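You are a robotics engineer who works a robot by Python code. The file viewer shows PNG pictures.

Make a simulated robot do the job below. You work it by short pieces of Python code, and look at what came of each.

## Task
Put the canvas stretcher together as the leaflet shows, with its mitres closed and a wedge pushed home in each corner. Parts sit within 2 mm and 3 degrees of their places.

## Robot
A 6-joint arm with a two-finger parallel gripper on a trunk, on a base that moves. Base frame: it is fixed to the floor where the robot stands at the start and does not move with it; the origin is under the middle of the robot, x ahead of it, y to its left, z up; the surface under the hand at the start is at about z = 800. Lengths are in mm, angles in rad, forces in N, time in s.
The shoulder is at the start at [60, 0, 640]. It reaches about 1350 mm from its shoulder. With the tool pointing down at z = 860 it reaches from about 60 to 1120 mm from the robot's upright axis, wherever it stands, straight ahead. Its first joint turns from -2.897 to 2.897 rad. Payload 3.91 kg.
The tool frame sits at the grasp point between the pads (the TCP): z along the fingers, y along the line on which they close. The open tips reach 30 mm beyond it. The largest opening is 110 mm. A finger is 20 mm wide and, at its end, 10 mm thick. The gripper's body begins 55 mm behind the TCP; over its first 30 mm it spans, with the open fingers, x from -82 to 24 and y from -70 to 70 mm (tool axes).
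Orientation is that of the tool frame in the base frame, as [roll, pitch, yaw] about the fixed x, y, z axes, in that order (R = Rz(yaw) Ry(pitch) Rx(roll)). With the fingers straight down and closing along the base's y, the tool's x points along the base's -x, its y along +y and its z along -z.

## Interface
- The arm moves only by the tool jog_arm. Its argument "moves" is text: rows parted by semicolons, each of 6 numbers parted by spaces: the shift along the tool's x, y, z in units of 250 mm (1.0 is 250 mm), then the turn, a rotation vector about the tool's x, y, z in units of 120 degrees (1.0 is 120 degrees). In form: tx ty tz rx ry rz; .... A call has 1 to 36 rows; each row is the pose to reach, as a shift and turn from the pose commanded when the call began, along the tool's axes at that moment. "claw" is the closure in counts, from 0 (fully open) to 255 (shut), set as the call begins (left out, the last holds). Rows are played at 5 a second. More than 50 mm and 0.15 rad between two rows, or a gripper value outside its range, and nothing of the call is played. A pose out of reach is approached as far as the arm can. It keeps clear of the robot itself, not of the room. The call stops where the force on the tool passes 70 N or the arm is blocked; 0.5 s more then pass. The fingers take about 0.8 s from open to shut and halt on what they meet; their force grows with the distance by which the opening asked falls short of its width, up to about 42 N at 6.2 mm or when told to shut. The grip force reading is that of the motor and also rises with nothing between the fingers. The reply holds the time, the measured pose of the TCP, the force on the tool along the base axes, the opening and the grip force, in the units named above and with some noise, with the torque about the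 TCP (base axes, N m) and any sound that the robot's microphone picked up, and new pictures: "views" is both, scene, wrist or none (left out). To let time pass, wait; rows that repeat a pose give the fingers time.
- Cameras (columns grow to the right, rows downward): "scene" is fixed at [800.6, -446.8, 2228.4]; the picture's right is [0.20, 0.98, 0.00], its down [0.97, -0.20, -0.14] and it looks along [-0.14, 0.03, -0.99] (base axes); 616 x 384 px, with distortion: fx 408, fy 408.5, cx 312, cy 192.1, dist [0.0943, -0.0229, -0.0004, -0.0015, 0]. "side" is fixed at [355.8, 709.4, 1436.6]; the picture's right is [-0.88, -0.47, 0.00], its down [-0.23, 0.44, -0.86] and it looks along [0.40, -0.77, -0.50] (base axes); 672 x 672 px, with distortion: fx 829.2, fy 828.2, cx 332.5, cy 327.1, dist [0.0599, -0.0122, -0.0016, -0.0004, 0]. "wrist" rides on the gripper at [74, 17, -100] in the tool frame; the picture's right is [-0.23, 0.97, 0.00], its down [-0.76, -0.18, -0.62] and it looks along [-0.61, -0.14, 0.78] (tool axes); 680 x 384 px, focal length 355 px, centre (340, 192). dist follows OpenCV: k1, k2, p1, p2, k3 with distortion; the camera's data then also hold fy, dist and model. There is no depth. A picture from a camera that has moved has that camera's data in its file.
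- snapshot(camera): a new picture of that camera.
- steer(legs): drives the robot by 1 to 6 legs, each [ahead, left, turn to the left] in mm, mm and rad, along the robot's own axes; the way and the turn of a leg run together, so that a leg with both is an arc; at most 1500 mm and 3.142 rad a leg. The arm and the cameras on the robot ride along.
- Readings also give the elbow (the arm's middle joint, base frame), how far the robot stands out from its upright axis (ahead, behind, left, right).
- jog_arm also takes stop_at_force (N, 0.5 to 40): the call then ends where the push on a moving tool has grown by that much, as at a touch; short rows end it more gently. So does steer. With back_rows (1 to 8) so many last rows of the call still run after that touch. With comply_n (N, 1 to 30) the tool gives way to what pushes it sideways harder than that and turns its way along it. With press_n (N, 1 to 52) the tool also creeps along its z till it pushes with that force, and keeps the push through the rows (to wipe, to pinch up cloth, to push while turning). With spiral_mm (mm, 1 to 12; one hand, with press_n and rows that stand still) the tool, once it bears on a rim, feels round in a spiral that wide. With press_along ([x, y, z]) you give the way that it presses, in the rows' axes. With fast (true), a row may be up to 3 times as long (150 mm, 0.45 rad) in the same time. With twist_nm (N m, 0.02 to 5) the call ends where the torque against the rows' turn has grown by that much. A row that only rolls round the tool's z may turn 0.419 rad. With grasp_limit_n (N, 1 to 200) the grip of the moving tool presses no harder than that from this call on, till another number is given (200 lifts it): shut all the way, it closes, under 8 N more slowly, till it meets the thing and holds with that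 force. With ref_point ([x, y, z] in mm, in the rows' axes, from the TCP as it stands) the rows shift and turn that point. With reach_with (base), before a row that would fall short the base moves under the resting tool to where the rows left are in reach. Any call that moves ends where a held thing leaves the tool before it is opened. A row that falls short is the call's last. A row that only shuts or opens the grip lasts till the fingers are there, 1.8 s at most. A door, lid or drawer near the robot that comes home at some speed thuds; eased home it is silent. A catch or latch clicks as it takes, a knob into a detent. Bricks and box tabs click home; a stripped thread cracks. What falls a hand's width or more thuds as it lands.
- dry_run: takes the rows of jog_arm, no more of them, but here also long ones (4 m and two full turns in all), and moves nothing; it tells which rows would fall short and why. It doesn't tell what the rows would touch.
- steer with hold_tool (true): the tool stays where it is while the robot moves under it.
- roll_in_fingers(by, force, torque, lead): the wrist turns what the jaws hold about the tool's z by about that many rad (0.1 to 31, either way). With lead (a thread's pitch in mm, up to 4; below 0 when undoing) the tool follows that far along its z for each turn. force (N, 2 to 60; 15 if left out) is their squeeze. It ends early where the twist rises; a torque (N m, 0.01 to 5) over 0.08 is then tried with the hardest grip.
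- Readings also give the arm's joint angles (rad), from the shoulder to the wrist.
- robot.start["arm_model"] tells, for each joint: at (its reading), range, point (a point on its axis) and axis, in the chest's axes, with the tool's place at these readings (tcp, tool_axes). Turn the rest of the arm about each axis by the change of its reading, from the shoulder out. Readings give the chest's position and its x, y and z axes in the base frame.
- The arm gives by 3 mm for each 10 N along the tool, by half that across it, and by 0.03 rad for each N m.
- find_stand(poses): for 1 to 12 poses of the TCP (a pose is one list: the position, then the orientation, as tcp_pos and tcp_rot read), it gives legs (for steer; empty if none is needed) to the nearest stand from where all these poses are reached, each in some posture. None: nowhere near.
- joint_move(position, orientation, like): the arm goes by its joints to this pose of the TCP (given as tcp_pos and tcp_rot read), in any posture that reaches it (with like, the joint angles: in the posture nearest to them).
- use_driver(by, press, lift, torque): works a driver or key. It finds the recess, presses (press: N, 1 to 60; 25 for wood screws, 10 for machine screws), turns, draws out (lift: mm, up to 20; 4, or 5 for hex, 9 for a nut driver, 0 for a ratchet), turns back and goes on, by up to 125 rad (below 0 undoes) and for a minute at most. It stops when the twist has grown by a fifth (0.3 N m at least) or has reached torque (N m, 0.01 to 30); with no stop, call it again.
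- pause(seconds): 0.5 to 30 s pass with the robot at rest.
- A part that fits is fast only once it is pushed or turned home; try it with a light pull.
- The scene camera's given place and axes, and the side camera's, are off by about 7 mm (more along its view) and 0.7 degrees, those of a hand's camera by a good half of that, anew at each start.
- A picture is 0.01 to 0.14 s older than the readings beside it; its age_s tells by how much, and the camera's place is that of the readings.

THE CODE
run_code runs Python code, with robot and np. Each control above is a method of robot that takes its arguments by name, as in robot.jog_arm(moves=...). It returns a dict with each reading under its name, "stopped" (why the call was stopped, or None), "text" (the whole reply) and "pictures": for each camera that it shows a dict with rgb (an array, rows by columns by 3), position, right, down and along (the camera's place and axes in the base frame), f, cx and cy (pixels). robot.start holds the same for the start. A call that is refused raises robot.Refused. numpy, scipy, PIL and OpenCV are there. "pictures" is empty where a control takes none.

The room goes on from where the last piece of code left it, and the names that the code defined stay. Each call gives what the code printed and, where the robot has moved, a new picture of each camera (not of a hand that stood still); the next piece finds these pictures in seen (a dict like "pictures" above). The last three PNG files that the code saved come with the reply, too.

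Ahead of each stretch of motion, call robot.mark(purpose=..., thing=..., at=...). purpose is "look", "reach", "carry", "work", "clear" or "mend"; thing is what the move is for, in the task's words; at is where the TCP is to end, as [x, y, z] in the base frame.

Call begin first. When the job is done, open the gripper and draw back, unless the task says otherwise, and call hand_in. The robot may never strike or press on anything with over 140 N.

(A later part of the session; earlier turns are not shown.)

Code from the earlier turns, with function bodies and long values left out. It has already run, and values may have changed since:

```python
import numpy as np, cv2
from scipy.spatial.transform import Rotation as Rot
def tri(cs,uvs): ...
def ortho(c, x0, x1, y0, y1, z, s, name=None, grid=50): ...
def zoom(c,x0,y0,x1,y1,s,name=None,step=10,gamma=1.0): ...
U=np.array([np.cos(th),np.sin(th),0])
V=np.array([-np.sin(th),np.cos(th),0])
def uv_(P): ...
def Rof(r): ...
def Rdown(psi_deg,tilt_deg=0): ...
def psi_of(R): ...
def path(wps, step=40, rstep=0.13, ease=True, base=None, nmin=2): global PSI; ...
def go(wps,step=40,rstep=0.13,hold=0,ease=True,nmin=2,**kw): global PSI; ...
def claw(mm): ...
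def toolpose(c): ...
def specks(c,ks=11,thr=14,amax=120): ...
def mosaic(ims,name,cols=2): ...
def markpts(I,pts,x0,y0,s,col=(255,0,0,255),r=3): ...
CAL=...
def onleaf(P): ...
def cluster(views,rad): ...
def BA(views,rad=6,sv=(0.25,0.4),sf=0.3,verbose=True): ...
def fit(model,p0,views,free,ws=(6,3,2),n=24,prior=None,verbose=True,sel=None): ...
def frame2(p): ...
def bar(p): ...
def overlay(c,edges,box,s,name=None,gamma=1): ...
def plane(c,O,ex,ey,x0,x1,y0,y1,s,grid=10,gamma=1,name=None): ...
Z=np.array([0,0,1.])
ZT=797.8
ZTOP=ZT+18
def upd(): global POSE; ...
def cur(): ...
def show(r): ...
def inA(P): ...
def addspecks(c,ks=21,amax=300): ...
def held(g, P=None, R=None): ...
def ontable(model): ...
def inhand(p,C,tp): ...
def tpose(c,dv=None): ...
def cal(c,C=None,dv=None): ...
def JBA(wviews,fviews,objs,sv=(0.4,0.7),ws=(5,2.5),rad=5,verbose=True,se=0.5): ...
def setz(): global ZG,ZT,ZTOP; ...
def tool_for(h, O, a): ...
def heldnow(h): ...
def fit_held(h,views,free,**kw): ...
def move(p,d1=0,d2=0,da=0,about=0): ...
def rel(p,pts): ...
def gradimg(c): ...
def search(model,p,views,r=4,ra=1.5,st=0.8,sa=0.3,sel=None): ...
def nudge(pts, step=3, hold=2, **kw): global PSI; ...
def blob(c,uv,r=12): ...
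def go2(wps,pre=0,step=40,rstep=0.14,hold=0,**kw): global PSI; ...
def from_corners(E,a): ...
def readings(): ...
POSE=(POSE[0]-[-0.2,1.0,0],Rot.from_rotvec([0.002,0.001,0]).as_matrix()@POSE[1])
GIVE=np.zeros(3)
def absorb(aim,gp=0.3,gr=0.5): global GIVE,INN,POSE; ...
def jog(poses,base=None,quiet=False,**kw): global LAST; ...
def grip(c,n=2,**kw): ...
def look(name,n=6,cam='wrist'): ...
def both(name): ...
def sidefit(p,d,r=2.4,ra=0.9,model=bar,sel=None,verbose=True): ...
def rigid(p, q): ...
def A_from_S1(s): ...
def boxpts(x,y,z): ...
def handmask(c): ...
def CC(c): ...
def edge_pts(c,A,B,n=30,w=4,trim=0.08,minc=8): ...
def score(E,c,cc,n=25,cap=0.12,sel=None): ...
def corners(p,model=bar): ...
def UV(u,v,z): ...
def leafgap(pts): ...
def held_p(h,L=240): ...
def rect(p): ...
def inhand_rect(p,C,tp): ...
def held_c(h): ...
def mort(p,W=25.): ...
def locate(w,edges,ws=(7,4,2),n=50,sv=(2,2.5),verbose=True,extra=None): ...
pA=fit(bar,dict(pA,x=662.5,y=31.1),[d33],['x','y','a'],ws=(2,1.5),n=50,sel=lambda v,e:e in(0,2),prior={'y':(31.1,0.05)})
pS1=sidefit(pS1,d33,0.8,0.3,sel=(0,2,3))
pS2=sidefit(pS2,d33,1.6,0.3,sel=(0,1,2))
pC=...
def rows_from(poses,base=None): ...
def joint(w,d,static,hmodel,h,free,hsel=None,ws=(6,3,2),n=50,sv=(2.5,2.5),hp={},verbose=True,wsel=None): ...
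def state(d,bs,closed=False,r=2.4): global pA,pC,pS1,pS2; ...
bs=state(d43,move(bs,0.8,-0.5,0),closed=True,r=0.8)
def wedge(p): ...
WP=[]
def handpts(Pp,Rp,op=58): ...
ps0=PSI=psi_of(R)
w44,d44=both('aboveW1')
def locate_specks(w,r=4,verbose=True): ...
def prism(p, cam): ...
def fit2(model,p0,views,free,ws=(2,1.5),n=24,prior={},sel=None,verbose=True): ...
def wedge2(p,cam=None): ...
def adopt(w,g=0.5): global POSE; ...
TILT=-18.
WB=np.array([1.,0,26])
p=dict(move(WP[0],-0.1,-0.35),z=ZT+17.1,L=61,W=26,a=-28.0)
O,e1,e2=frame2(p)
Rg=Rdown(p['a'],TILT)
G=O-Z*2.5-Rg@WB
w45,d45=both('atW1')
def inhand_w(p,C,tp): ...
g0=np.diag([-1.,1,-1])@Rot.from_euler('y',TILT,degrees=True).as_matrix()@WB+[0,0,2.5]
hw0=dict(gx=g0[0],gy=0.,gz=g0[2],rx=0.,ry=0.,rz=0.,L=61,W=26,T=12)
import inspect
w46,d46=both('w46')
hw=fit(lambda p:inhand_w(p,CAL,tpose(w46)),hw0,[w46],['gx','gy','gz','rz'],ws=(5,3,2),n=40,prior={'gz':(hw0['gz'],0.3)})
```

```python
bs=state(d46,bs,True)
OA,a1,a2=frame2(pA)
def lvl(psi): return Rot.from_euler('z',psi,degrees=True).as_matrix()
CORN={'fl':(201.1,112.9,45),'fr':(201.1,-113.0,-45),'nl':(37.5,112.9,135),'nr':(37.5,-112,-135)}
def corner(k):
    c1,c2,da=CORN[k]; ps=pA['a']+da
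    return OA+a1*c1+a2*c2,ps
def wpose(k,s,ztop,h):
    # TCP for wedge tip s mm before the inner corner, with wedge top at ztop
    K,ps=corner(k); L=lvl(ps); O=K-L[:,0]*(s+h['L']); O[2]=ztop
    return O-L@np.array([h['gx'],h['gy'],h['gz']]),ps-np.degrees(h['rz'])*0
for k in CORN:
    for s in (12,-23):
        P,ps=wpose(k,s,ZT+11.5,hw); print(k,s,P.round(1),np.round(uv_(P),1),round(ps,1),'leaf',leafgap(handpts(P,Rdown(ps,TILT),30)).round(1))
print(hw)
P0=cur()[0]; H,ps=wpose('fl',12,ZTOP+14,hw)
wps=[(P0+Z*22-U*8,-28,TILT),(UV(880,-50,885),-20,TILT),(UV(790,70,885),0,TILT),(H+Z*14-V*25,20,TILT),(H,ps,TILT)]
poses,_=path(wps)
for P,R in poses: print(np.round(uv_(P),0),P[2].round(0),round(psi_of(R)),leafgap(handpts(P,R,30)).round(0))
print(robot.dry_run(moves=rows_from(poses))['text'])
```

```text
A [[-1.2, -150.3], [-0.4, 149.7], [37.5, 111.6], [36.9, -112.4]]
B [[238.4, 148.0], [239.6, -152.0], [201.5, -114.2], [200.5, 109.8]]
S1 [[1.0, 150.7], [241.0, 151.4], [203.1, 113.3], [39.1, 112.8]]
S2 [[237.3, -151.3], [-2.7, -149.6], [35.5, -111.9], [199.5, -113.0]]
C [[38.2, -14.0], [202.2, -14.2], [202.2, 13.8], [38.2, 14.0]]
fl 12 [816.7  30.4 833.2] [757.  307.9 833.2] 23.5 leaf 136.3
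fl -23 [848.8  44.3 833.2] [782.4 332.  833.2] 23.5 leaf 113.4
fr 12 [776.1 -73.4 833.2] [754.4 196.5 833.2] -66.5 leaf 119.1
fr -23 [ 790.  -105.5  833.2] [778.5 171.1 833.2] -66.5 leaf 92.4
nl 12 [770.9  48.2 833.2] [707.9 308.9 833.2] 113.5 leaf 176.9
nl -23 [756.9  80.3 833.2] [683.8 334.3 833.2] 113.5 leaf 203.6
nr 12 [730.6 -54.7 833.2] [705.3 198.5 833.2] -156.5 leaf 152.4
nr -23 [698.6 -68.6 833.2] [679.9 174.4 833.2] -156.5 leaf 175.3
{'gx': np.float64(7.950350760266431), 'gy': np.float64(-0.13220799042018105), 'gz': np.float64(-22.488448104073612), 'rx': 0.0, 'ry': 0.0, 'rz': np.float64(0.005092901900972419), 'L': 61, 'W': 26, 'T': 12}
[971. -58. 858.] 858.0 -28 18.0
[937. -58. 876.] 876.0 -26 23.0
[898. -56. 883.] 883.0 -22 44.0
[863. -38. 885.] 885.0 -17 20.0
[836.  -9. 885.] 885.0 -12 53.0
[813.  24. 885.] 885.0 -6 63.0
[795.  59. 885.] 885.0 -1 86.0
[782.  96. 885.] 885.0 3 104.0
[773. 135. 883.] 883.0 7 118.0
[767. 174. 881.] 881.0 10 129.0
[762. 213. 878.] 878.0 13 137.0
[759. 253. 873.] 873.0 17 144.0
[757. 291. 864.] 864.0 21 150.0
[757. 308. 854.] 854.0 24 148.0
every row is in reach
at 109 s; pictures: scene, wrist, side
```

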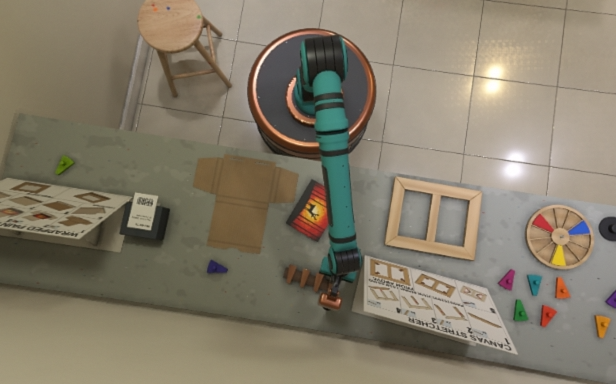

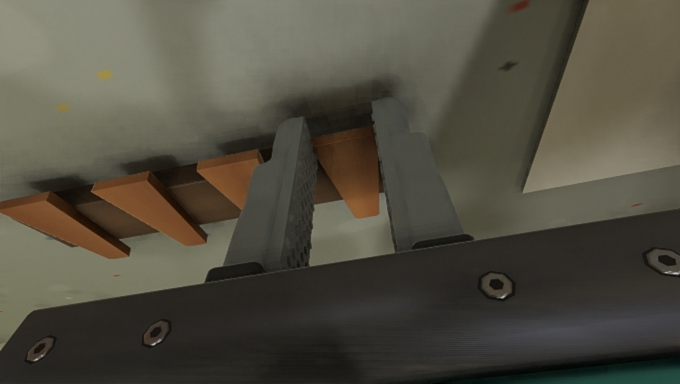

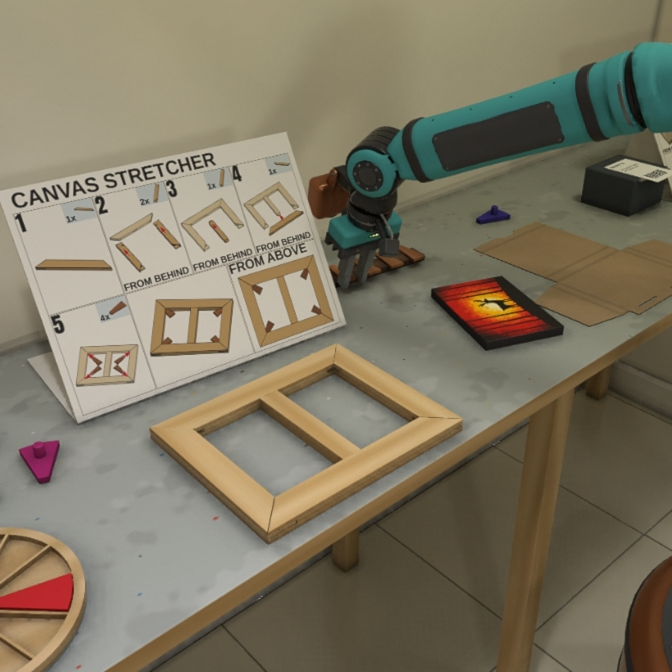

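```python
Pend,_=wpose('fl',-22.5,ZT+11.5,hw)
robot.mark(purpose='carry',thing='first wedge to the far left corner',at=[float(x) for x in Pend])
wps=[(P0+Z*22-U*6,-28,TILT),(UV(870,-58,885),-22,TILT),(UV(785,65,885),0,TILT),(H+Z*14-V*25,20,TILT),(H,ps,TILT)]
r=go(wps,hold=1)
w47,d47=both('w47')
def framedges(): 
    return bar(bs)+bar(pS1)+bar(pS2)+bar(pA)+rect(pC)
I1=overlay(w47,framedges()+inhand_w(hw,CAL,tpose(w47)),(0,0,680,384),2.5,'a.png')
I2=overlay(d47,framedges()+inhand_w(hw,CAL,tpose(w47)),(130,330,400,560),6,'b.png')
```

```text
t 113.0 P [818.8  33.1 853.1] uv [758.1 311.1] psi 23.35 z-axis [0.2842, 0.1236] F [-0.3, -0.1, -0.4] T [-0.03, 0.04, 0.01] op 24.4 gf 42.1 stop None
   reading-aim [ 3.5  4.5 -0.7]
at 113 s; pictures: scene, wrist, side, a.png, b.png
```

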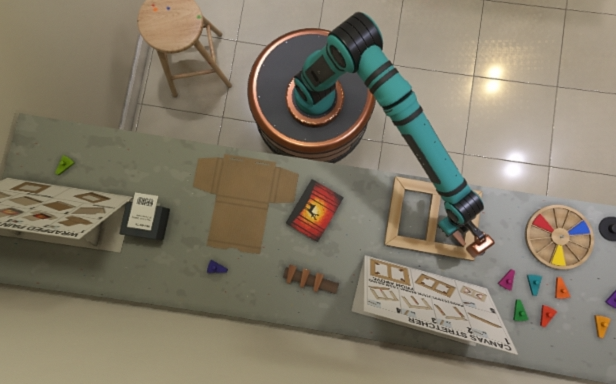

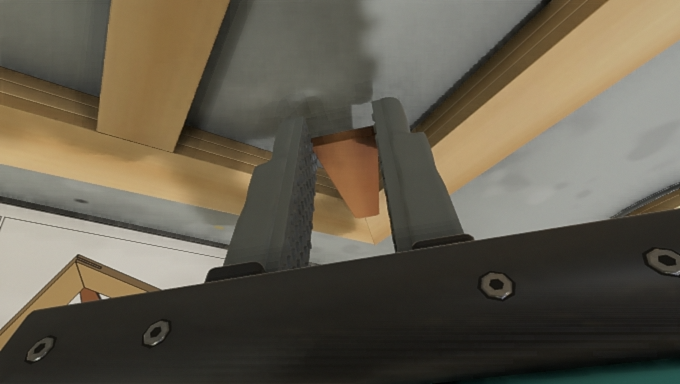

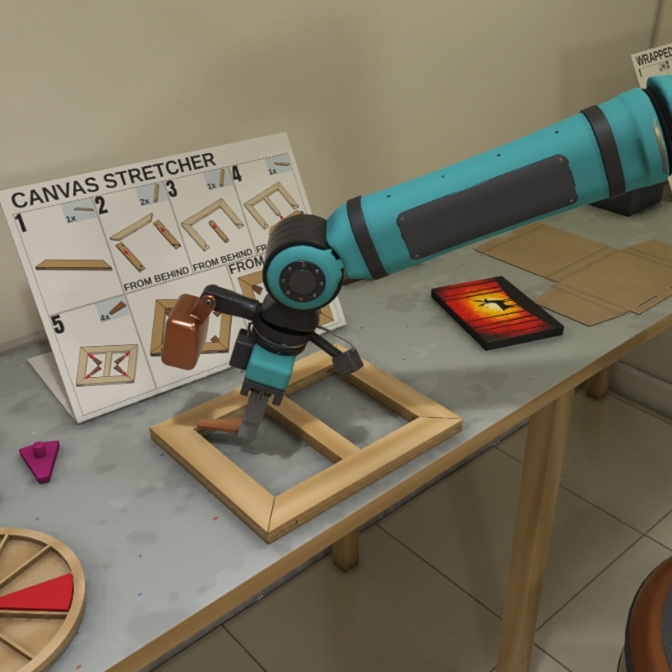

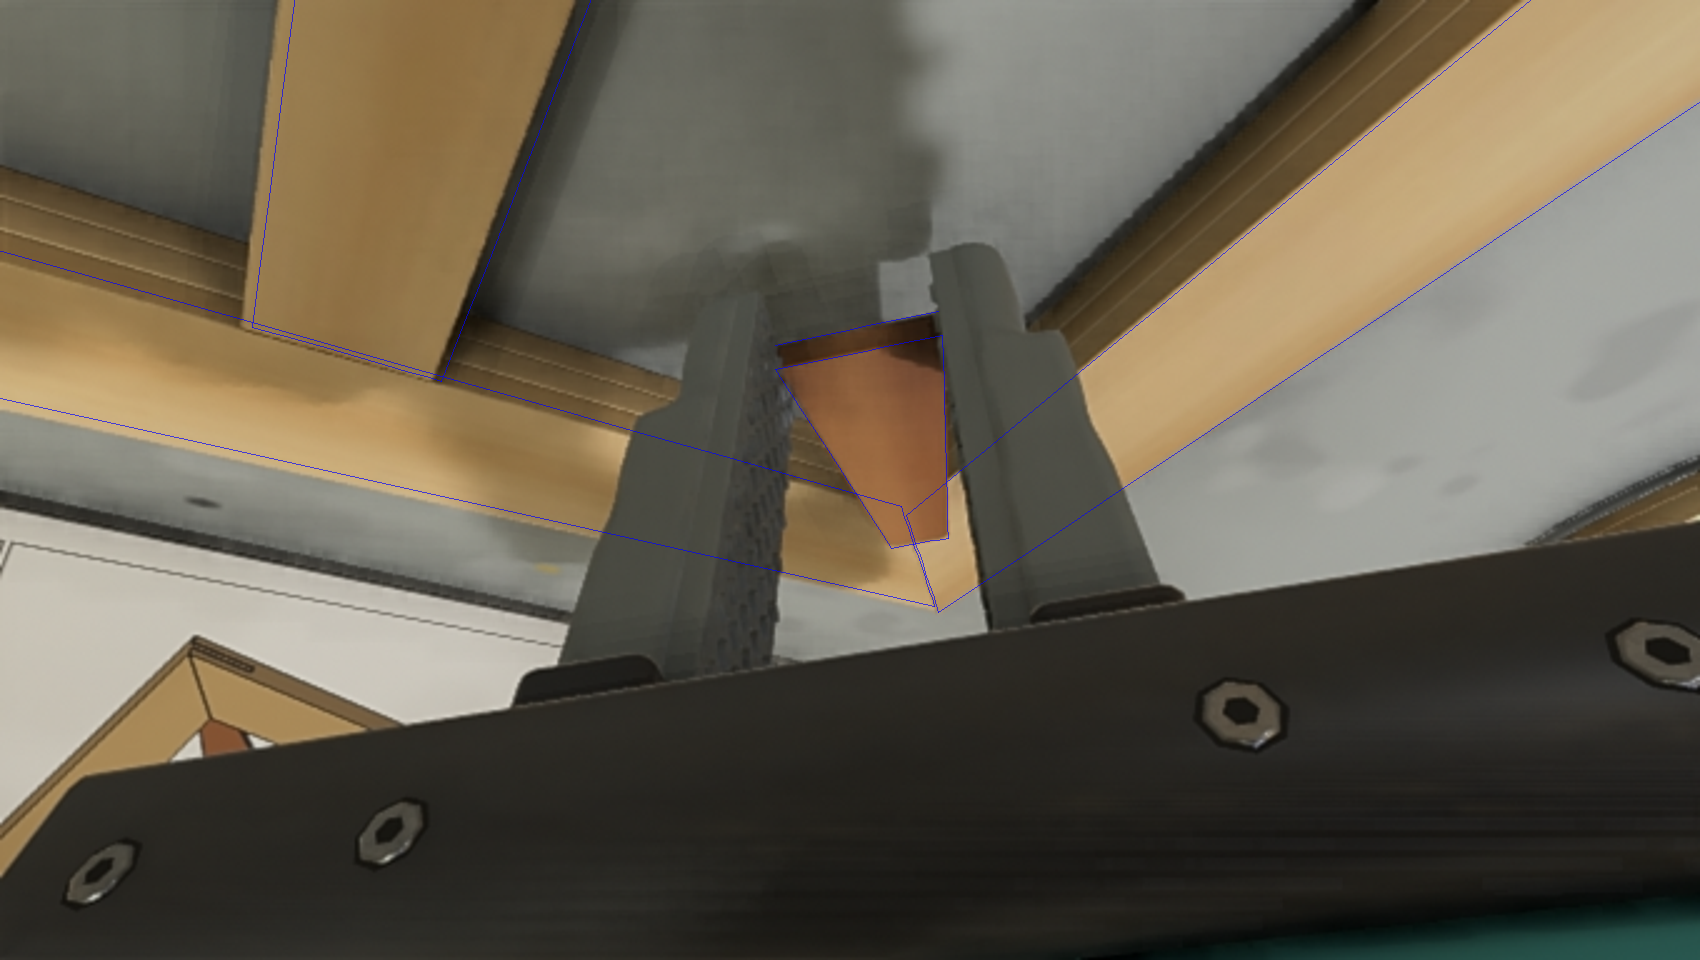

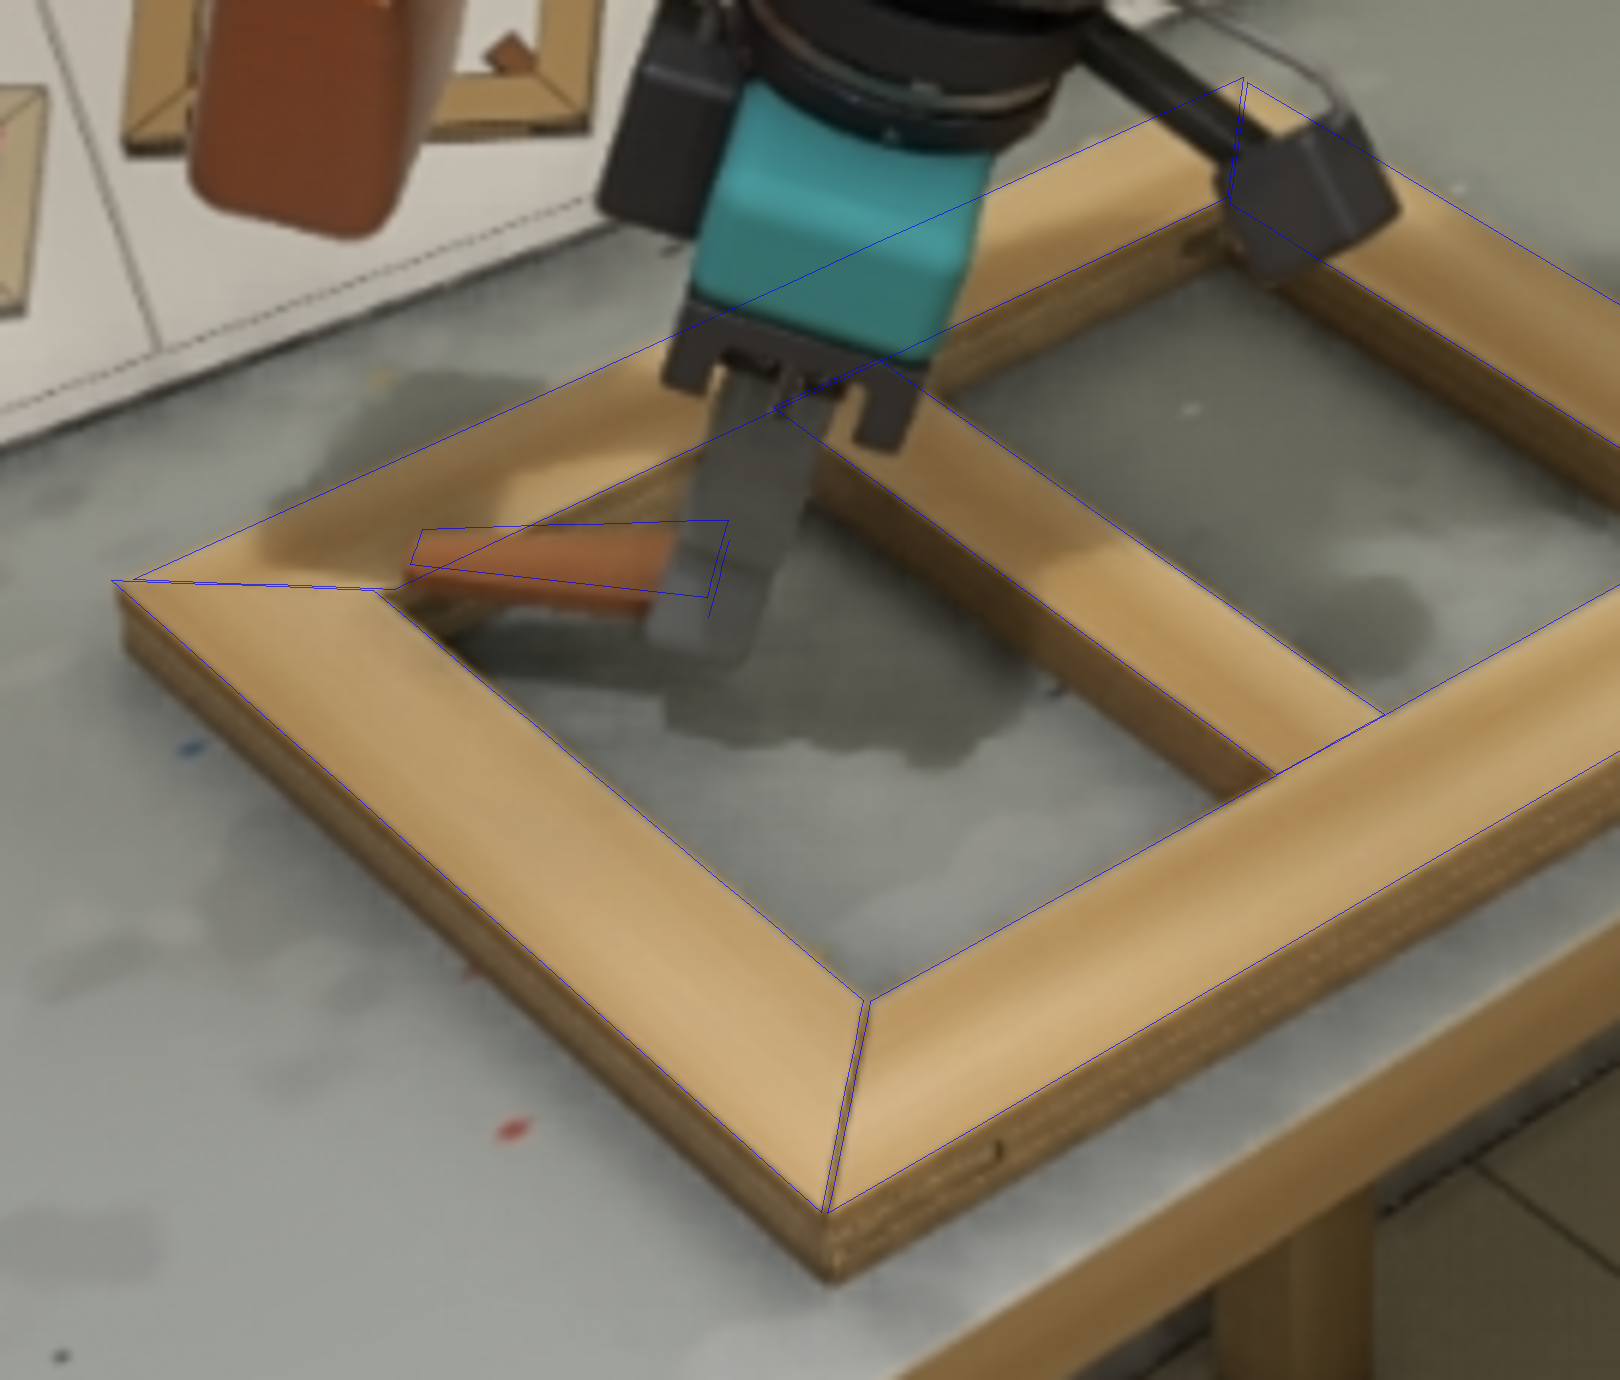

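```python
def dn(e,h): return (e[0]-Z*h,e[1]-Z*h)
def seg(e,t0,t1): return (e[0]+(e[1]-e[0])*t0,e[0]+(e[1]-e[0])*t1)
Bb,S1b,Cb=bar(bs),bar(pS1),rect(pC)
st=[Bb[0],Bb[2],S1b[0],S1b[2],Cb[0],Cb[2]]
h2,c2=joint(w47,d47,st,inhand_w,hw,['gx','gy','gz','rz','ry'],hsel=(0,1,2),wsel=(0,1,2,3,4),hp={'gx':1,'gy':1,'gz':1,'rz':0.02,'ry':0.02})
print(h2); print(rel(pA,c2).round(1), (c2[:,2]-ZT).round(2))
print(tpose(w47)[0],psi_of(tpose(w47)[1]),cur()[0])
ex=[dn(e,h) for e in (Bb[2],S1b[2]) for h in (6,12,17.9)]
I1=overlay(w47,st+ex+inhand_w(h2,CAL,tpose(w47)),(0,0,680,384),2.8,'a.png')
E=inhand_w(h2,CAL,tpose(w47))
I2=overlay(d47,st+E+[dn(E[2],5)],(180,395,280,455),16,'b.png')
```

```text
joint [0.235, 1.446, -1.055, 2.387, 0.339, -4.579, 0.341, 0.225, -0.258, -0.005, 0.001] [('s', 0, 23, -0.26), ('s', 1, 26, 0.04), ('s', 2, 25, -0.1), ('s', 3, 26, -0.0), ('s', 4, 17, -0.3), ('s', 5, 23, -0.26), ('h', 0, 34, 0.33), ('h', 1, 37, 0.04), ('h', 2, 39, 0.05), ('hw', 0, 44, 0.04), ('hw', 1, 50, -0.07), ('hw', 2, 38, 0.1), ('hw', 3, 32, 0.43), ('hw', 4, 48, -0.26)]
{'gx': np.float64(8.290967106842313), 'gy': np.float64(0.09321895705113022), 'gz': np.float64(-22.746457961843653), 'rx': 0.0, 'ry': np.float64(0.0009545699587244017), 'rz': np.float64(0.0003378363634115807), 'L': 61, 'W': 26, 'T': 12}
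[[159.4  57.2  12.2]
 [197.9 105.   12.3]
 [189.5 113.5  12.3]
 [141.1  75.7  12.3]
 [141.1  75.7   7.3]] [30.1 30.1 30.2 30.2 25.2]
[819.   34.5 852.1] 23.045923228975507 [818.8  33.1 853.1]
at 113 s; pictures: a.png, b.png
```

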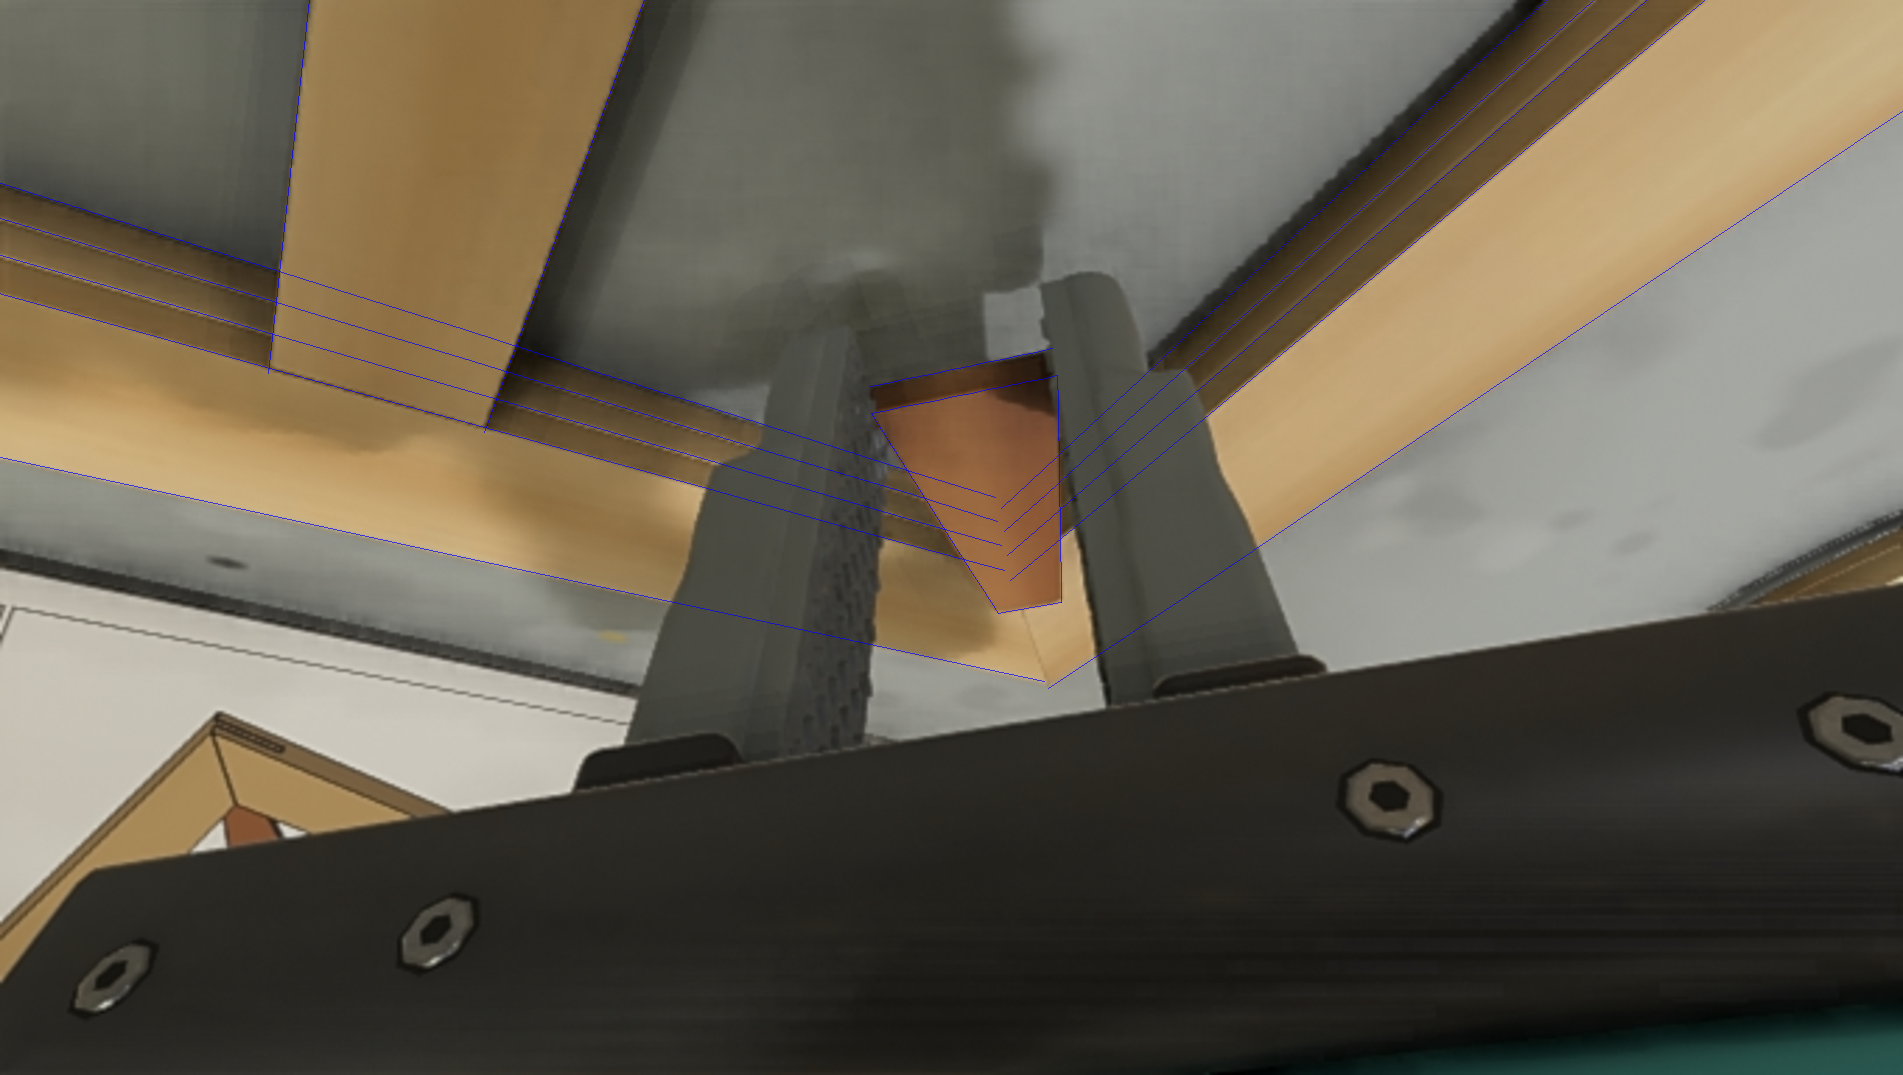

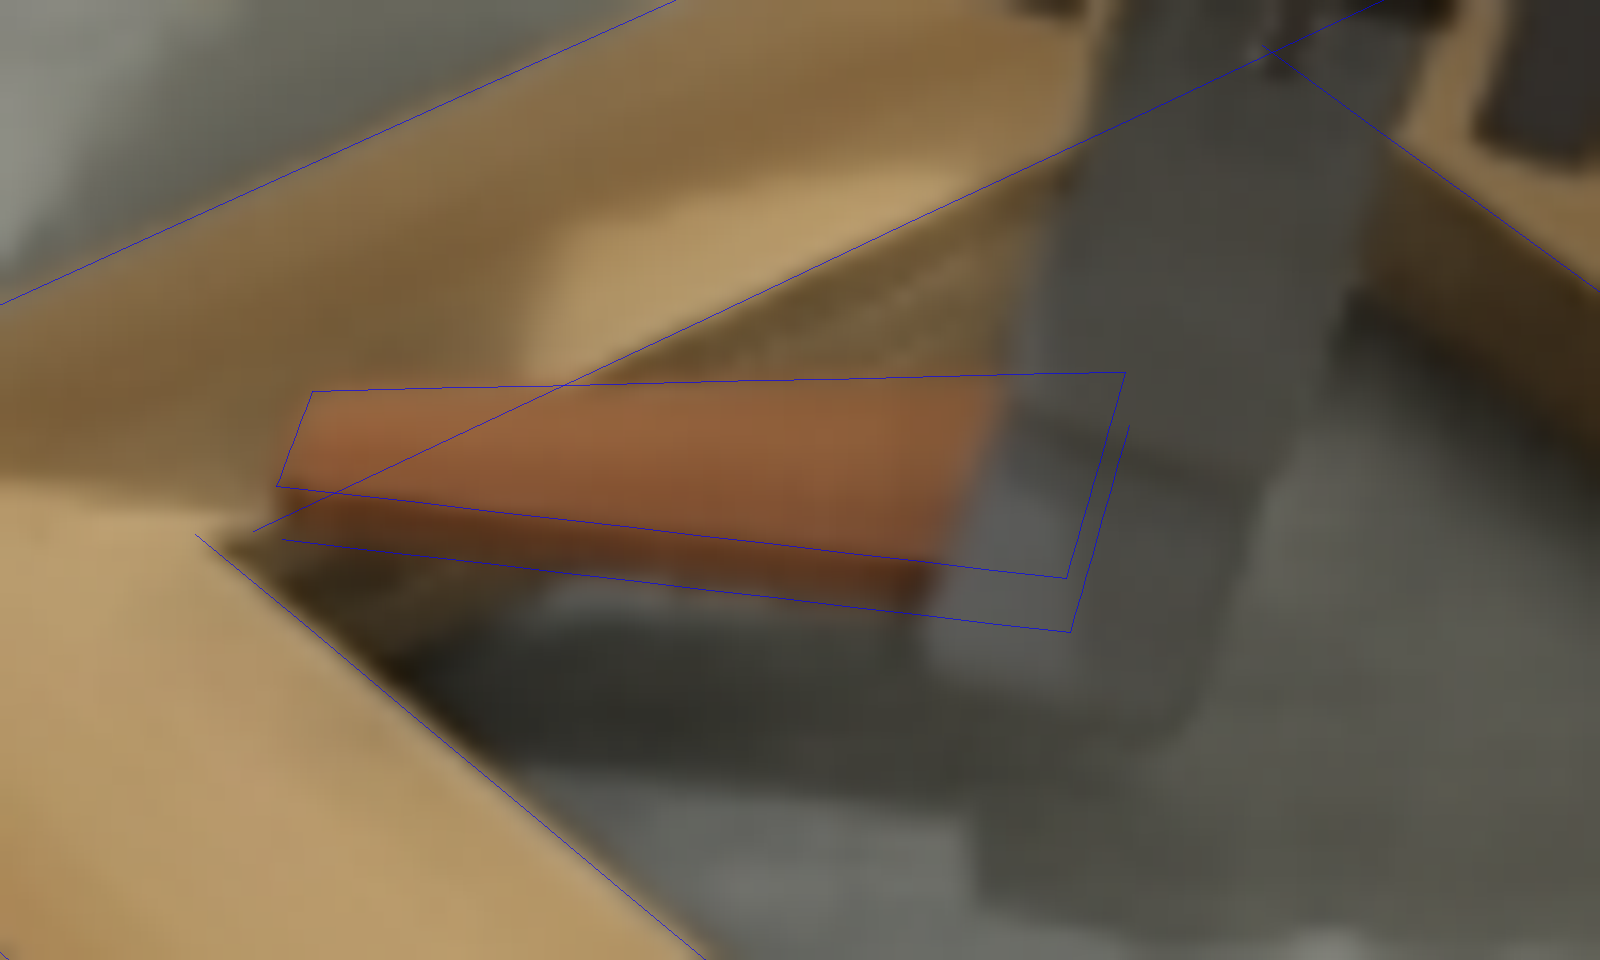

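```python
def isect(e,f):
    A,B=e; C,D=f; t=np.linalg.solve(np.c_[(B-A)[:2],-(D-C)[:2]],(C-A)[:2]); return A+(B-A)*t[0]
def kcorner(k):
    L_=bar(bs if k[0]=='f' else pAc); S_=bar(pS1 if k[1]=='l' else pS2)
    Ki=isect(L_[2],S_[2]); Ko=isect(L_[0],S_[0]); d=Ko-Ki
    dl=L_[2][1]-L_[2][0]; ds=S_[2][1]-S_[2][0]; dl/=np.linalg.norm(dl)*np.sign(dl@d); ds/=np.linalg.norm(ds)*np.sign(ds@d); m=dl+ds
    return Ki,np.degrees(np.arctan2(m[1],m[0]))
pAc=fit(bar,pA,[d47],['x','y','a'],ws=(2,1.5),n=50,sel=lambda v,e:e in(0,2),prior={'y':(pA['y'],0.05)},verbose=False)
def wrep(k,c):
    K,ps=kcorner(k); L=lvl(ps); tip=(c[1]+c[2])/2; bk=(c[0]+c[3])/2
    t=(tip-K)@L; b=(bk-K)@L
    o=dict(s=-t[0],lat=t[1],latb=b[1],back=-b[0],yaw=np.degrees(np.arctan2(t[1]-b[1],t[0]-b[0])),zt=tip[2]-ZT,zb=bk[2]-ZT,roll=c[3][2]-c[0][2])
    print({a:round(float(x),2) for a,x in o.items()}); o['L']=L; return o
o=wrep('fl',c2); hw=h2
L=o['L']; dpsi=-o['yaw']
def corr(o,s,z,lat=0,dpsi=0): return o['L']@np.array([o['s']-s,lat-o['lat']-69*np.radians(dpsi),z-o['zt']])
D=corr(o,10.5,11.9,0,dpsi); print(D,dpsi)
r=nudge([(D*[1,1,0.3],dpsi),(D*[1,1,0.85],dpsi),(D,dpsi)],step=6,hold=2)
def meas(name,k,st,hsel=(0,1,2),wsel=(0,1,2,3,4),free=['gx','gy','gz','rz','ry'],tight=1):
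    w,d=both(name)
    h,c=joint(w,d,st,inhand_w,hw,free,hsel=hsel,wsel=wsel,hp={'gx':.3*tight,'gy':.2*tight,'gz':.2*tight,'rz':0.005*tight,'ry':0.005*tight})
    o=wrep(k,c); o.update(w=w,d=d,h=h,c=c); return o
o=meas('w48','fl',st)
E=inhand_w(o['h'],CAL,tpose(o['w']))
I1=overlay(o['w'],st+ex+E,(260,90,460,270),8,'a.png'); zoom(o['w'],260,90,460,270,8,'c.png',0,0.8)
I2=overlay(o['d'],st+E+[dn(E[2],5)],(180,405,280,465),16,'b.png')
```

```text
{'s': 7.68, 'lat': 2.04, 'latb': 2.69, 'back': 68.67, 'yaw': -0.61, 'zt': 30.17, 'zb': 30.13, 'roll': 0.08}
[ -1.5  -3.7 -18.3] 0.6076749298375458
t 114.5 P [817.3  28.9 834.8] uv [758.1 306.7] psi 23.99 z-axis [0.2821, 0.1272] F [0.3, 0.5, 0.4] T [0.04, 0.04, -0.01] op 24.4 gf 42.3 stop None
   > mean force: [-0.22, 0.13, -0.08]
   reading-aim [-0.1 -1.6 -0.3]
joint [-0.932, -1.759, -0.484, 0.791, 2.776, -0.2, -0.057, -0.026, -0.053, 0.001, -0.005] [('s', 0, 17, -0.33), ('s', 1, 25, -0.01), ('s', 2, 20, 0.0), ('s', 3, 29, -0.02), ('s', 4, 22, -0.33), ('s', 5, 27, -0.25), ('h', 0, 40, 0.15), ('h', 1, 49, 0.07), ('h', 2, 39, 0.12), ('hw', 0, 43, 0.25), ('hw', 1, 50, -0.06), ('hw', 2, 30, 0.27), ('hw', 3, 43, 0.1), ('hw', 4, 36, 0.12)]
{'s': 13.21, 'lat': -2.53, 'latb': -2.88, 'back': 74.21, 'yaw': 0.33, 'zt': 12.36, 'zb': 12.25, 'roll': 0.09}
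at 115 s; pictures: scene, wrist, side, a.png, c.png, b.png
```

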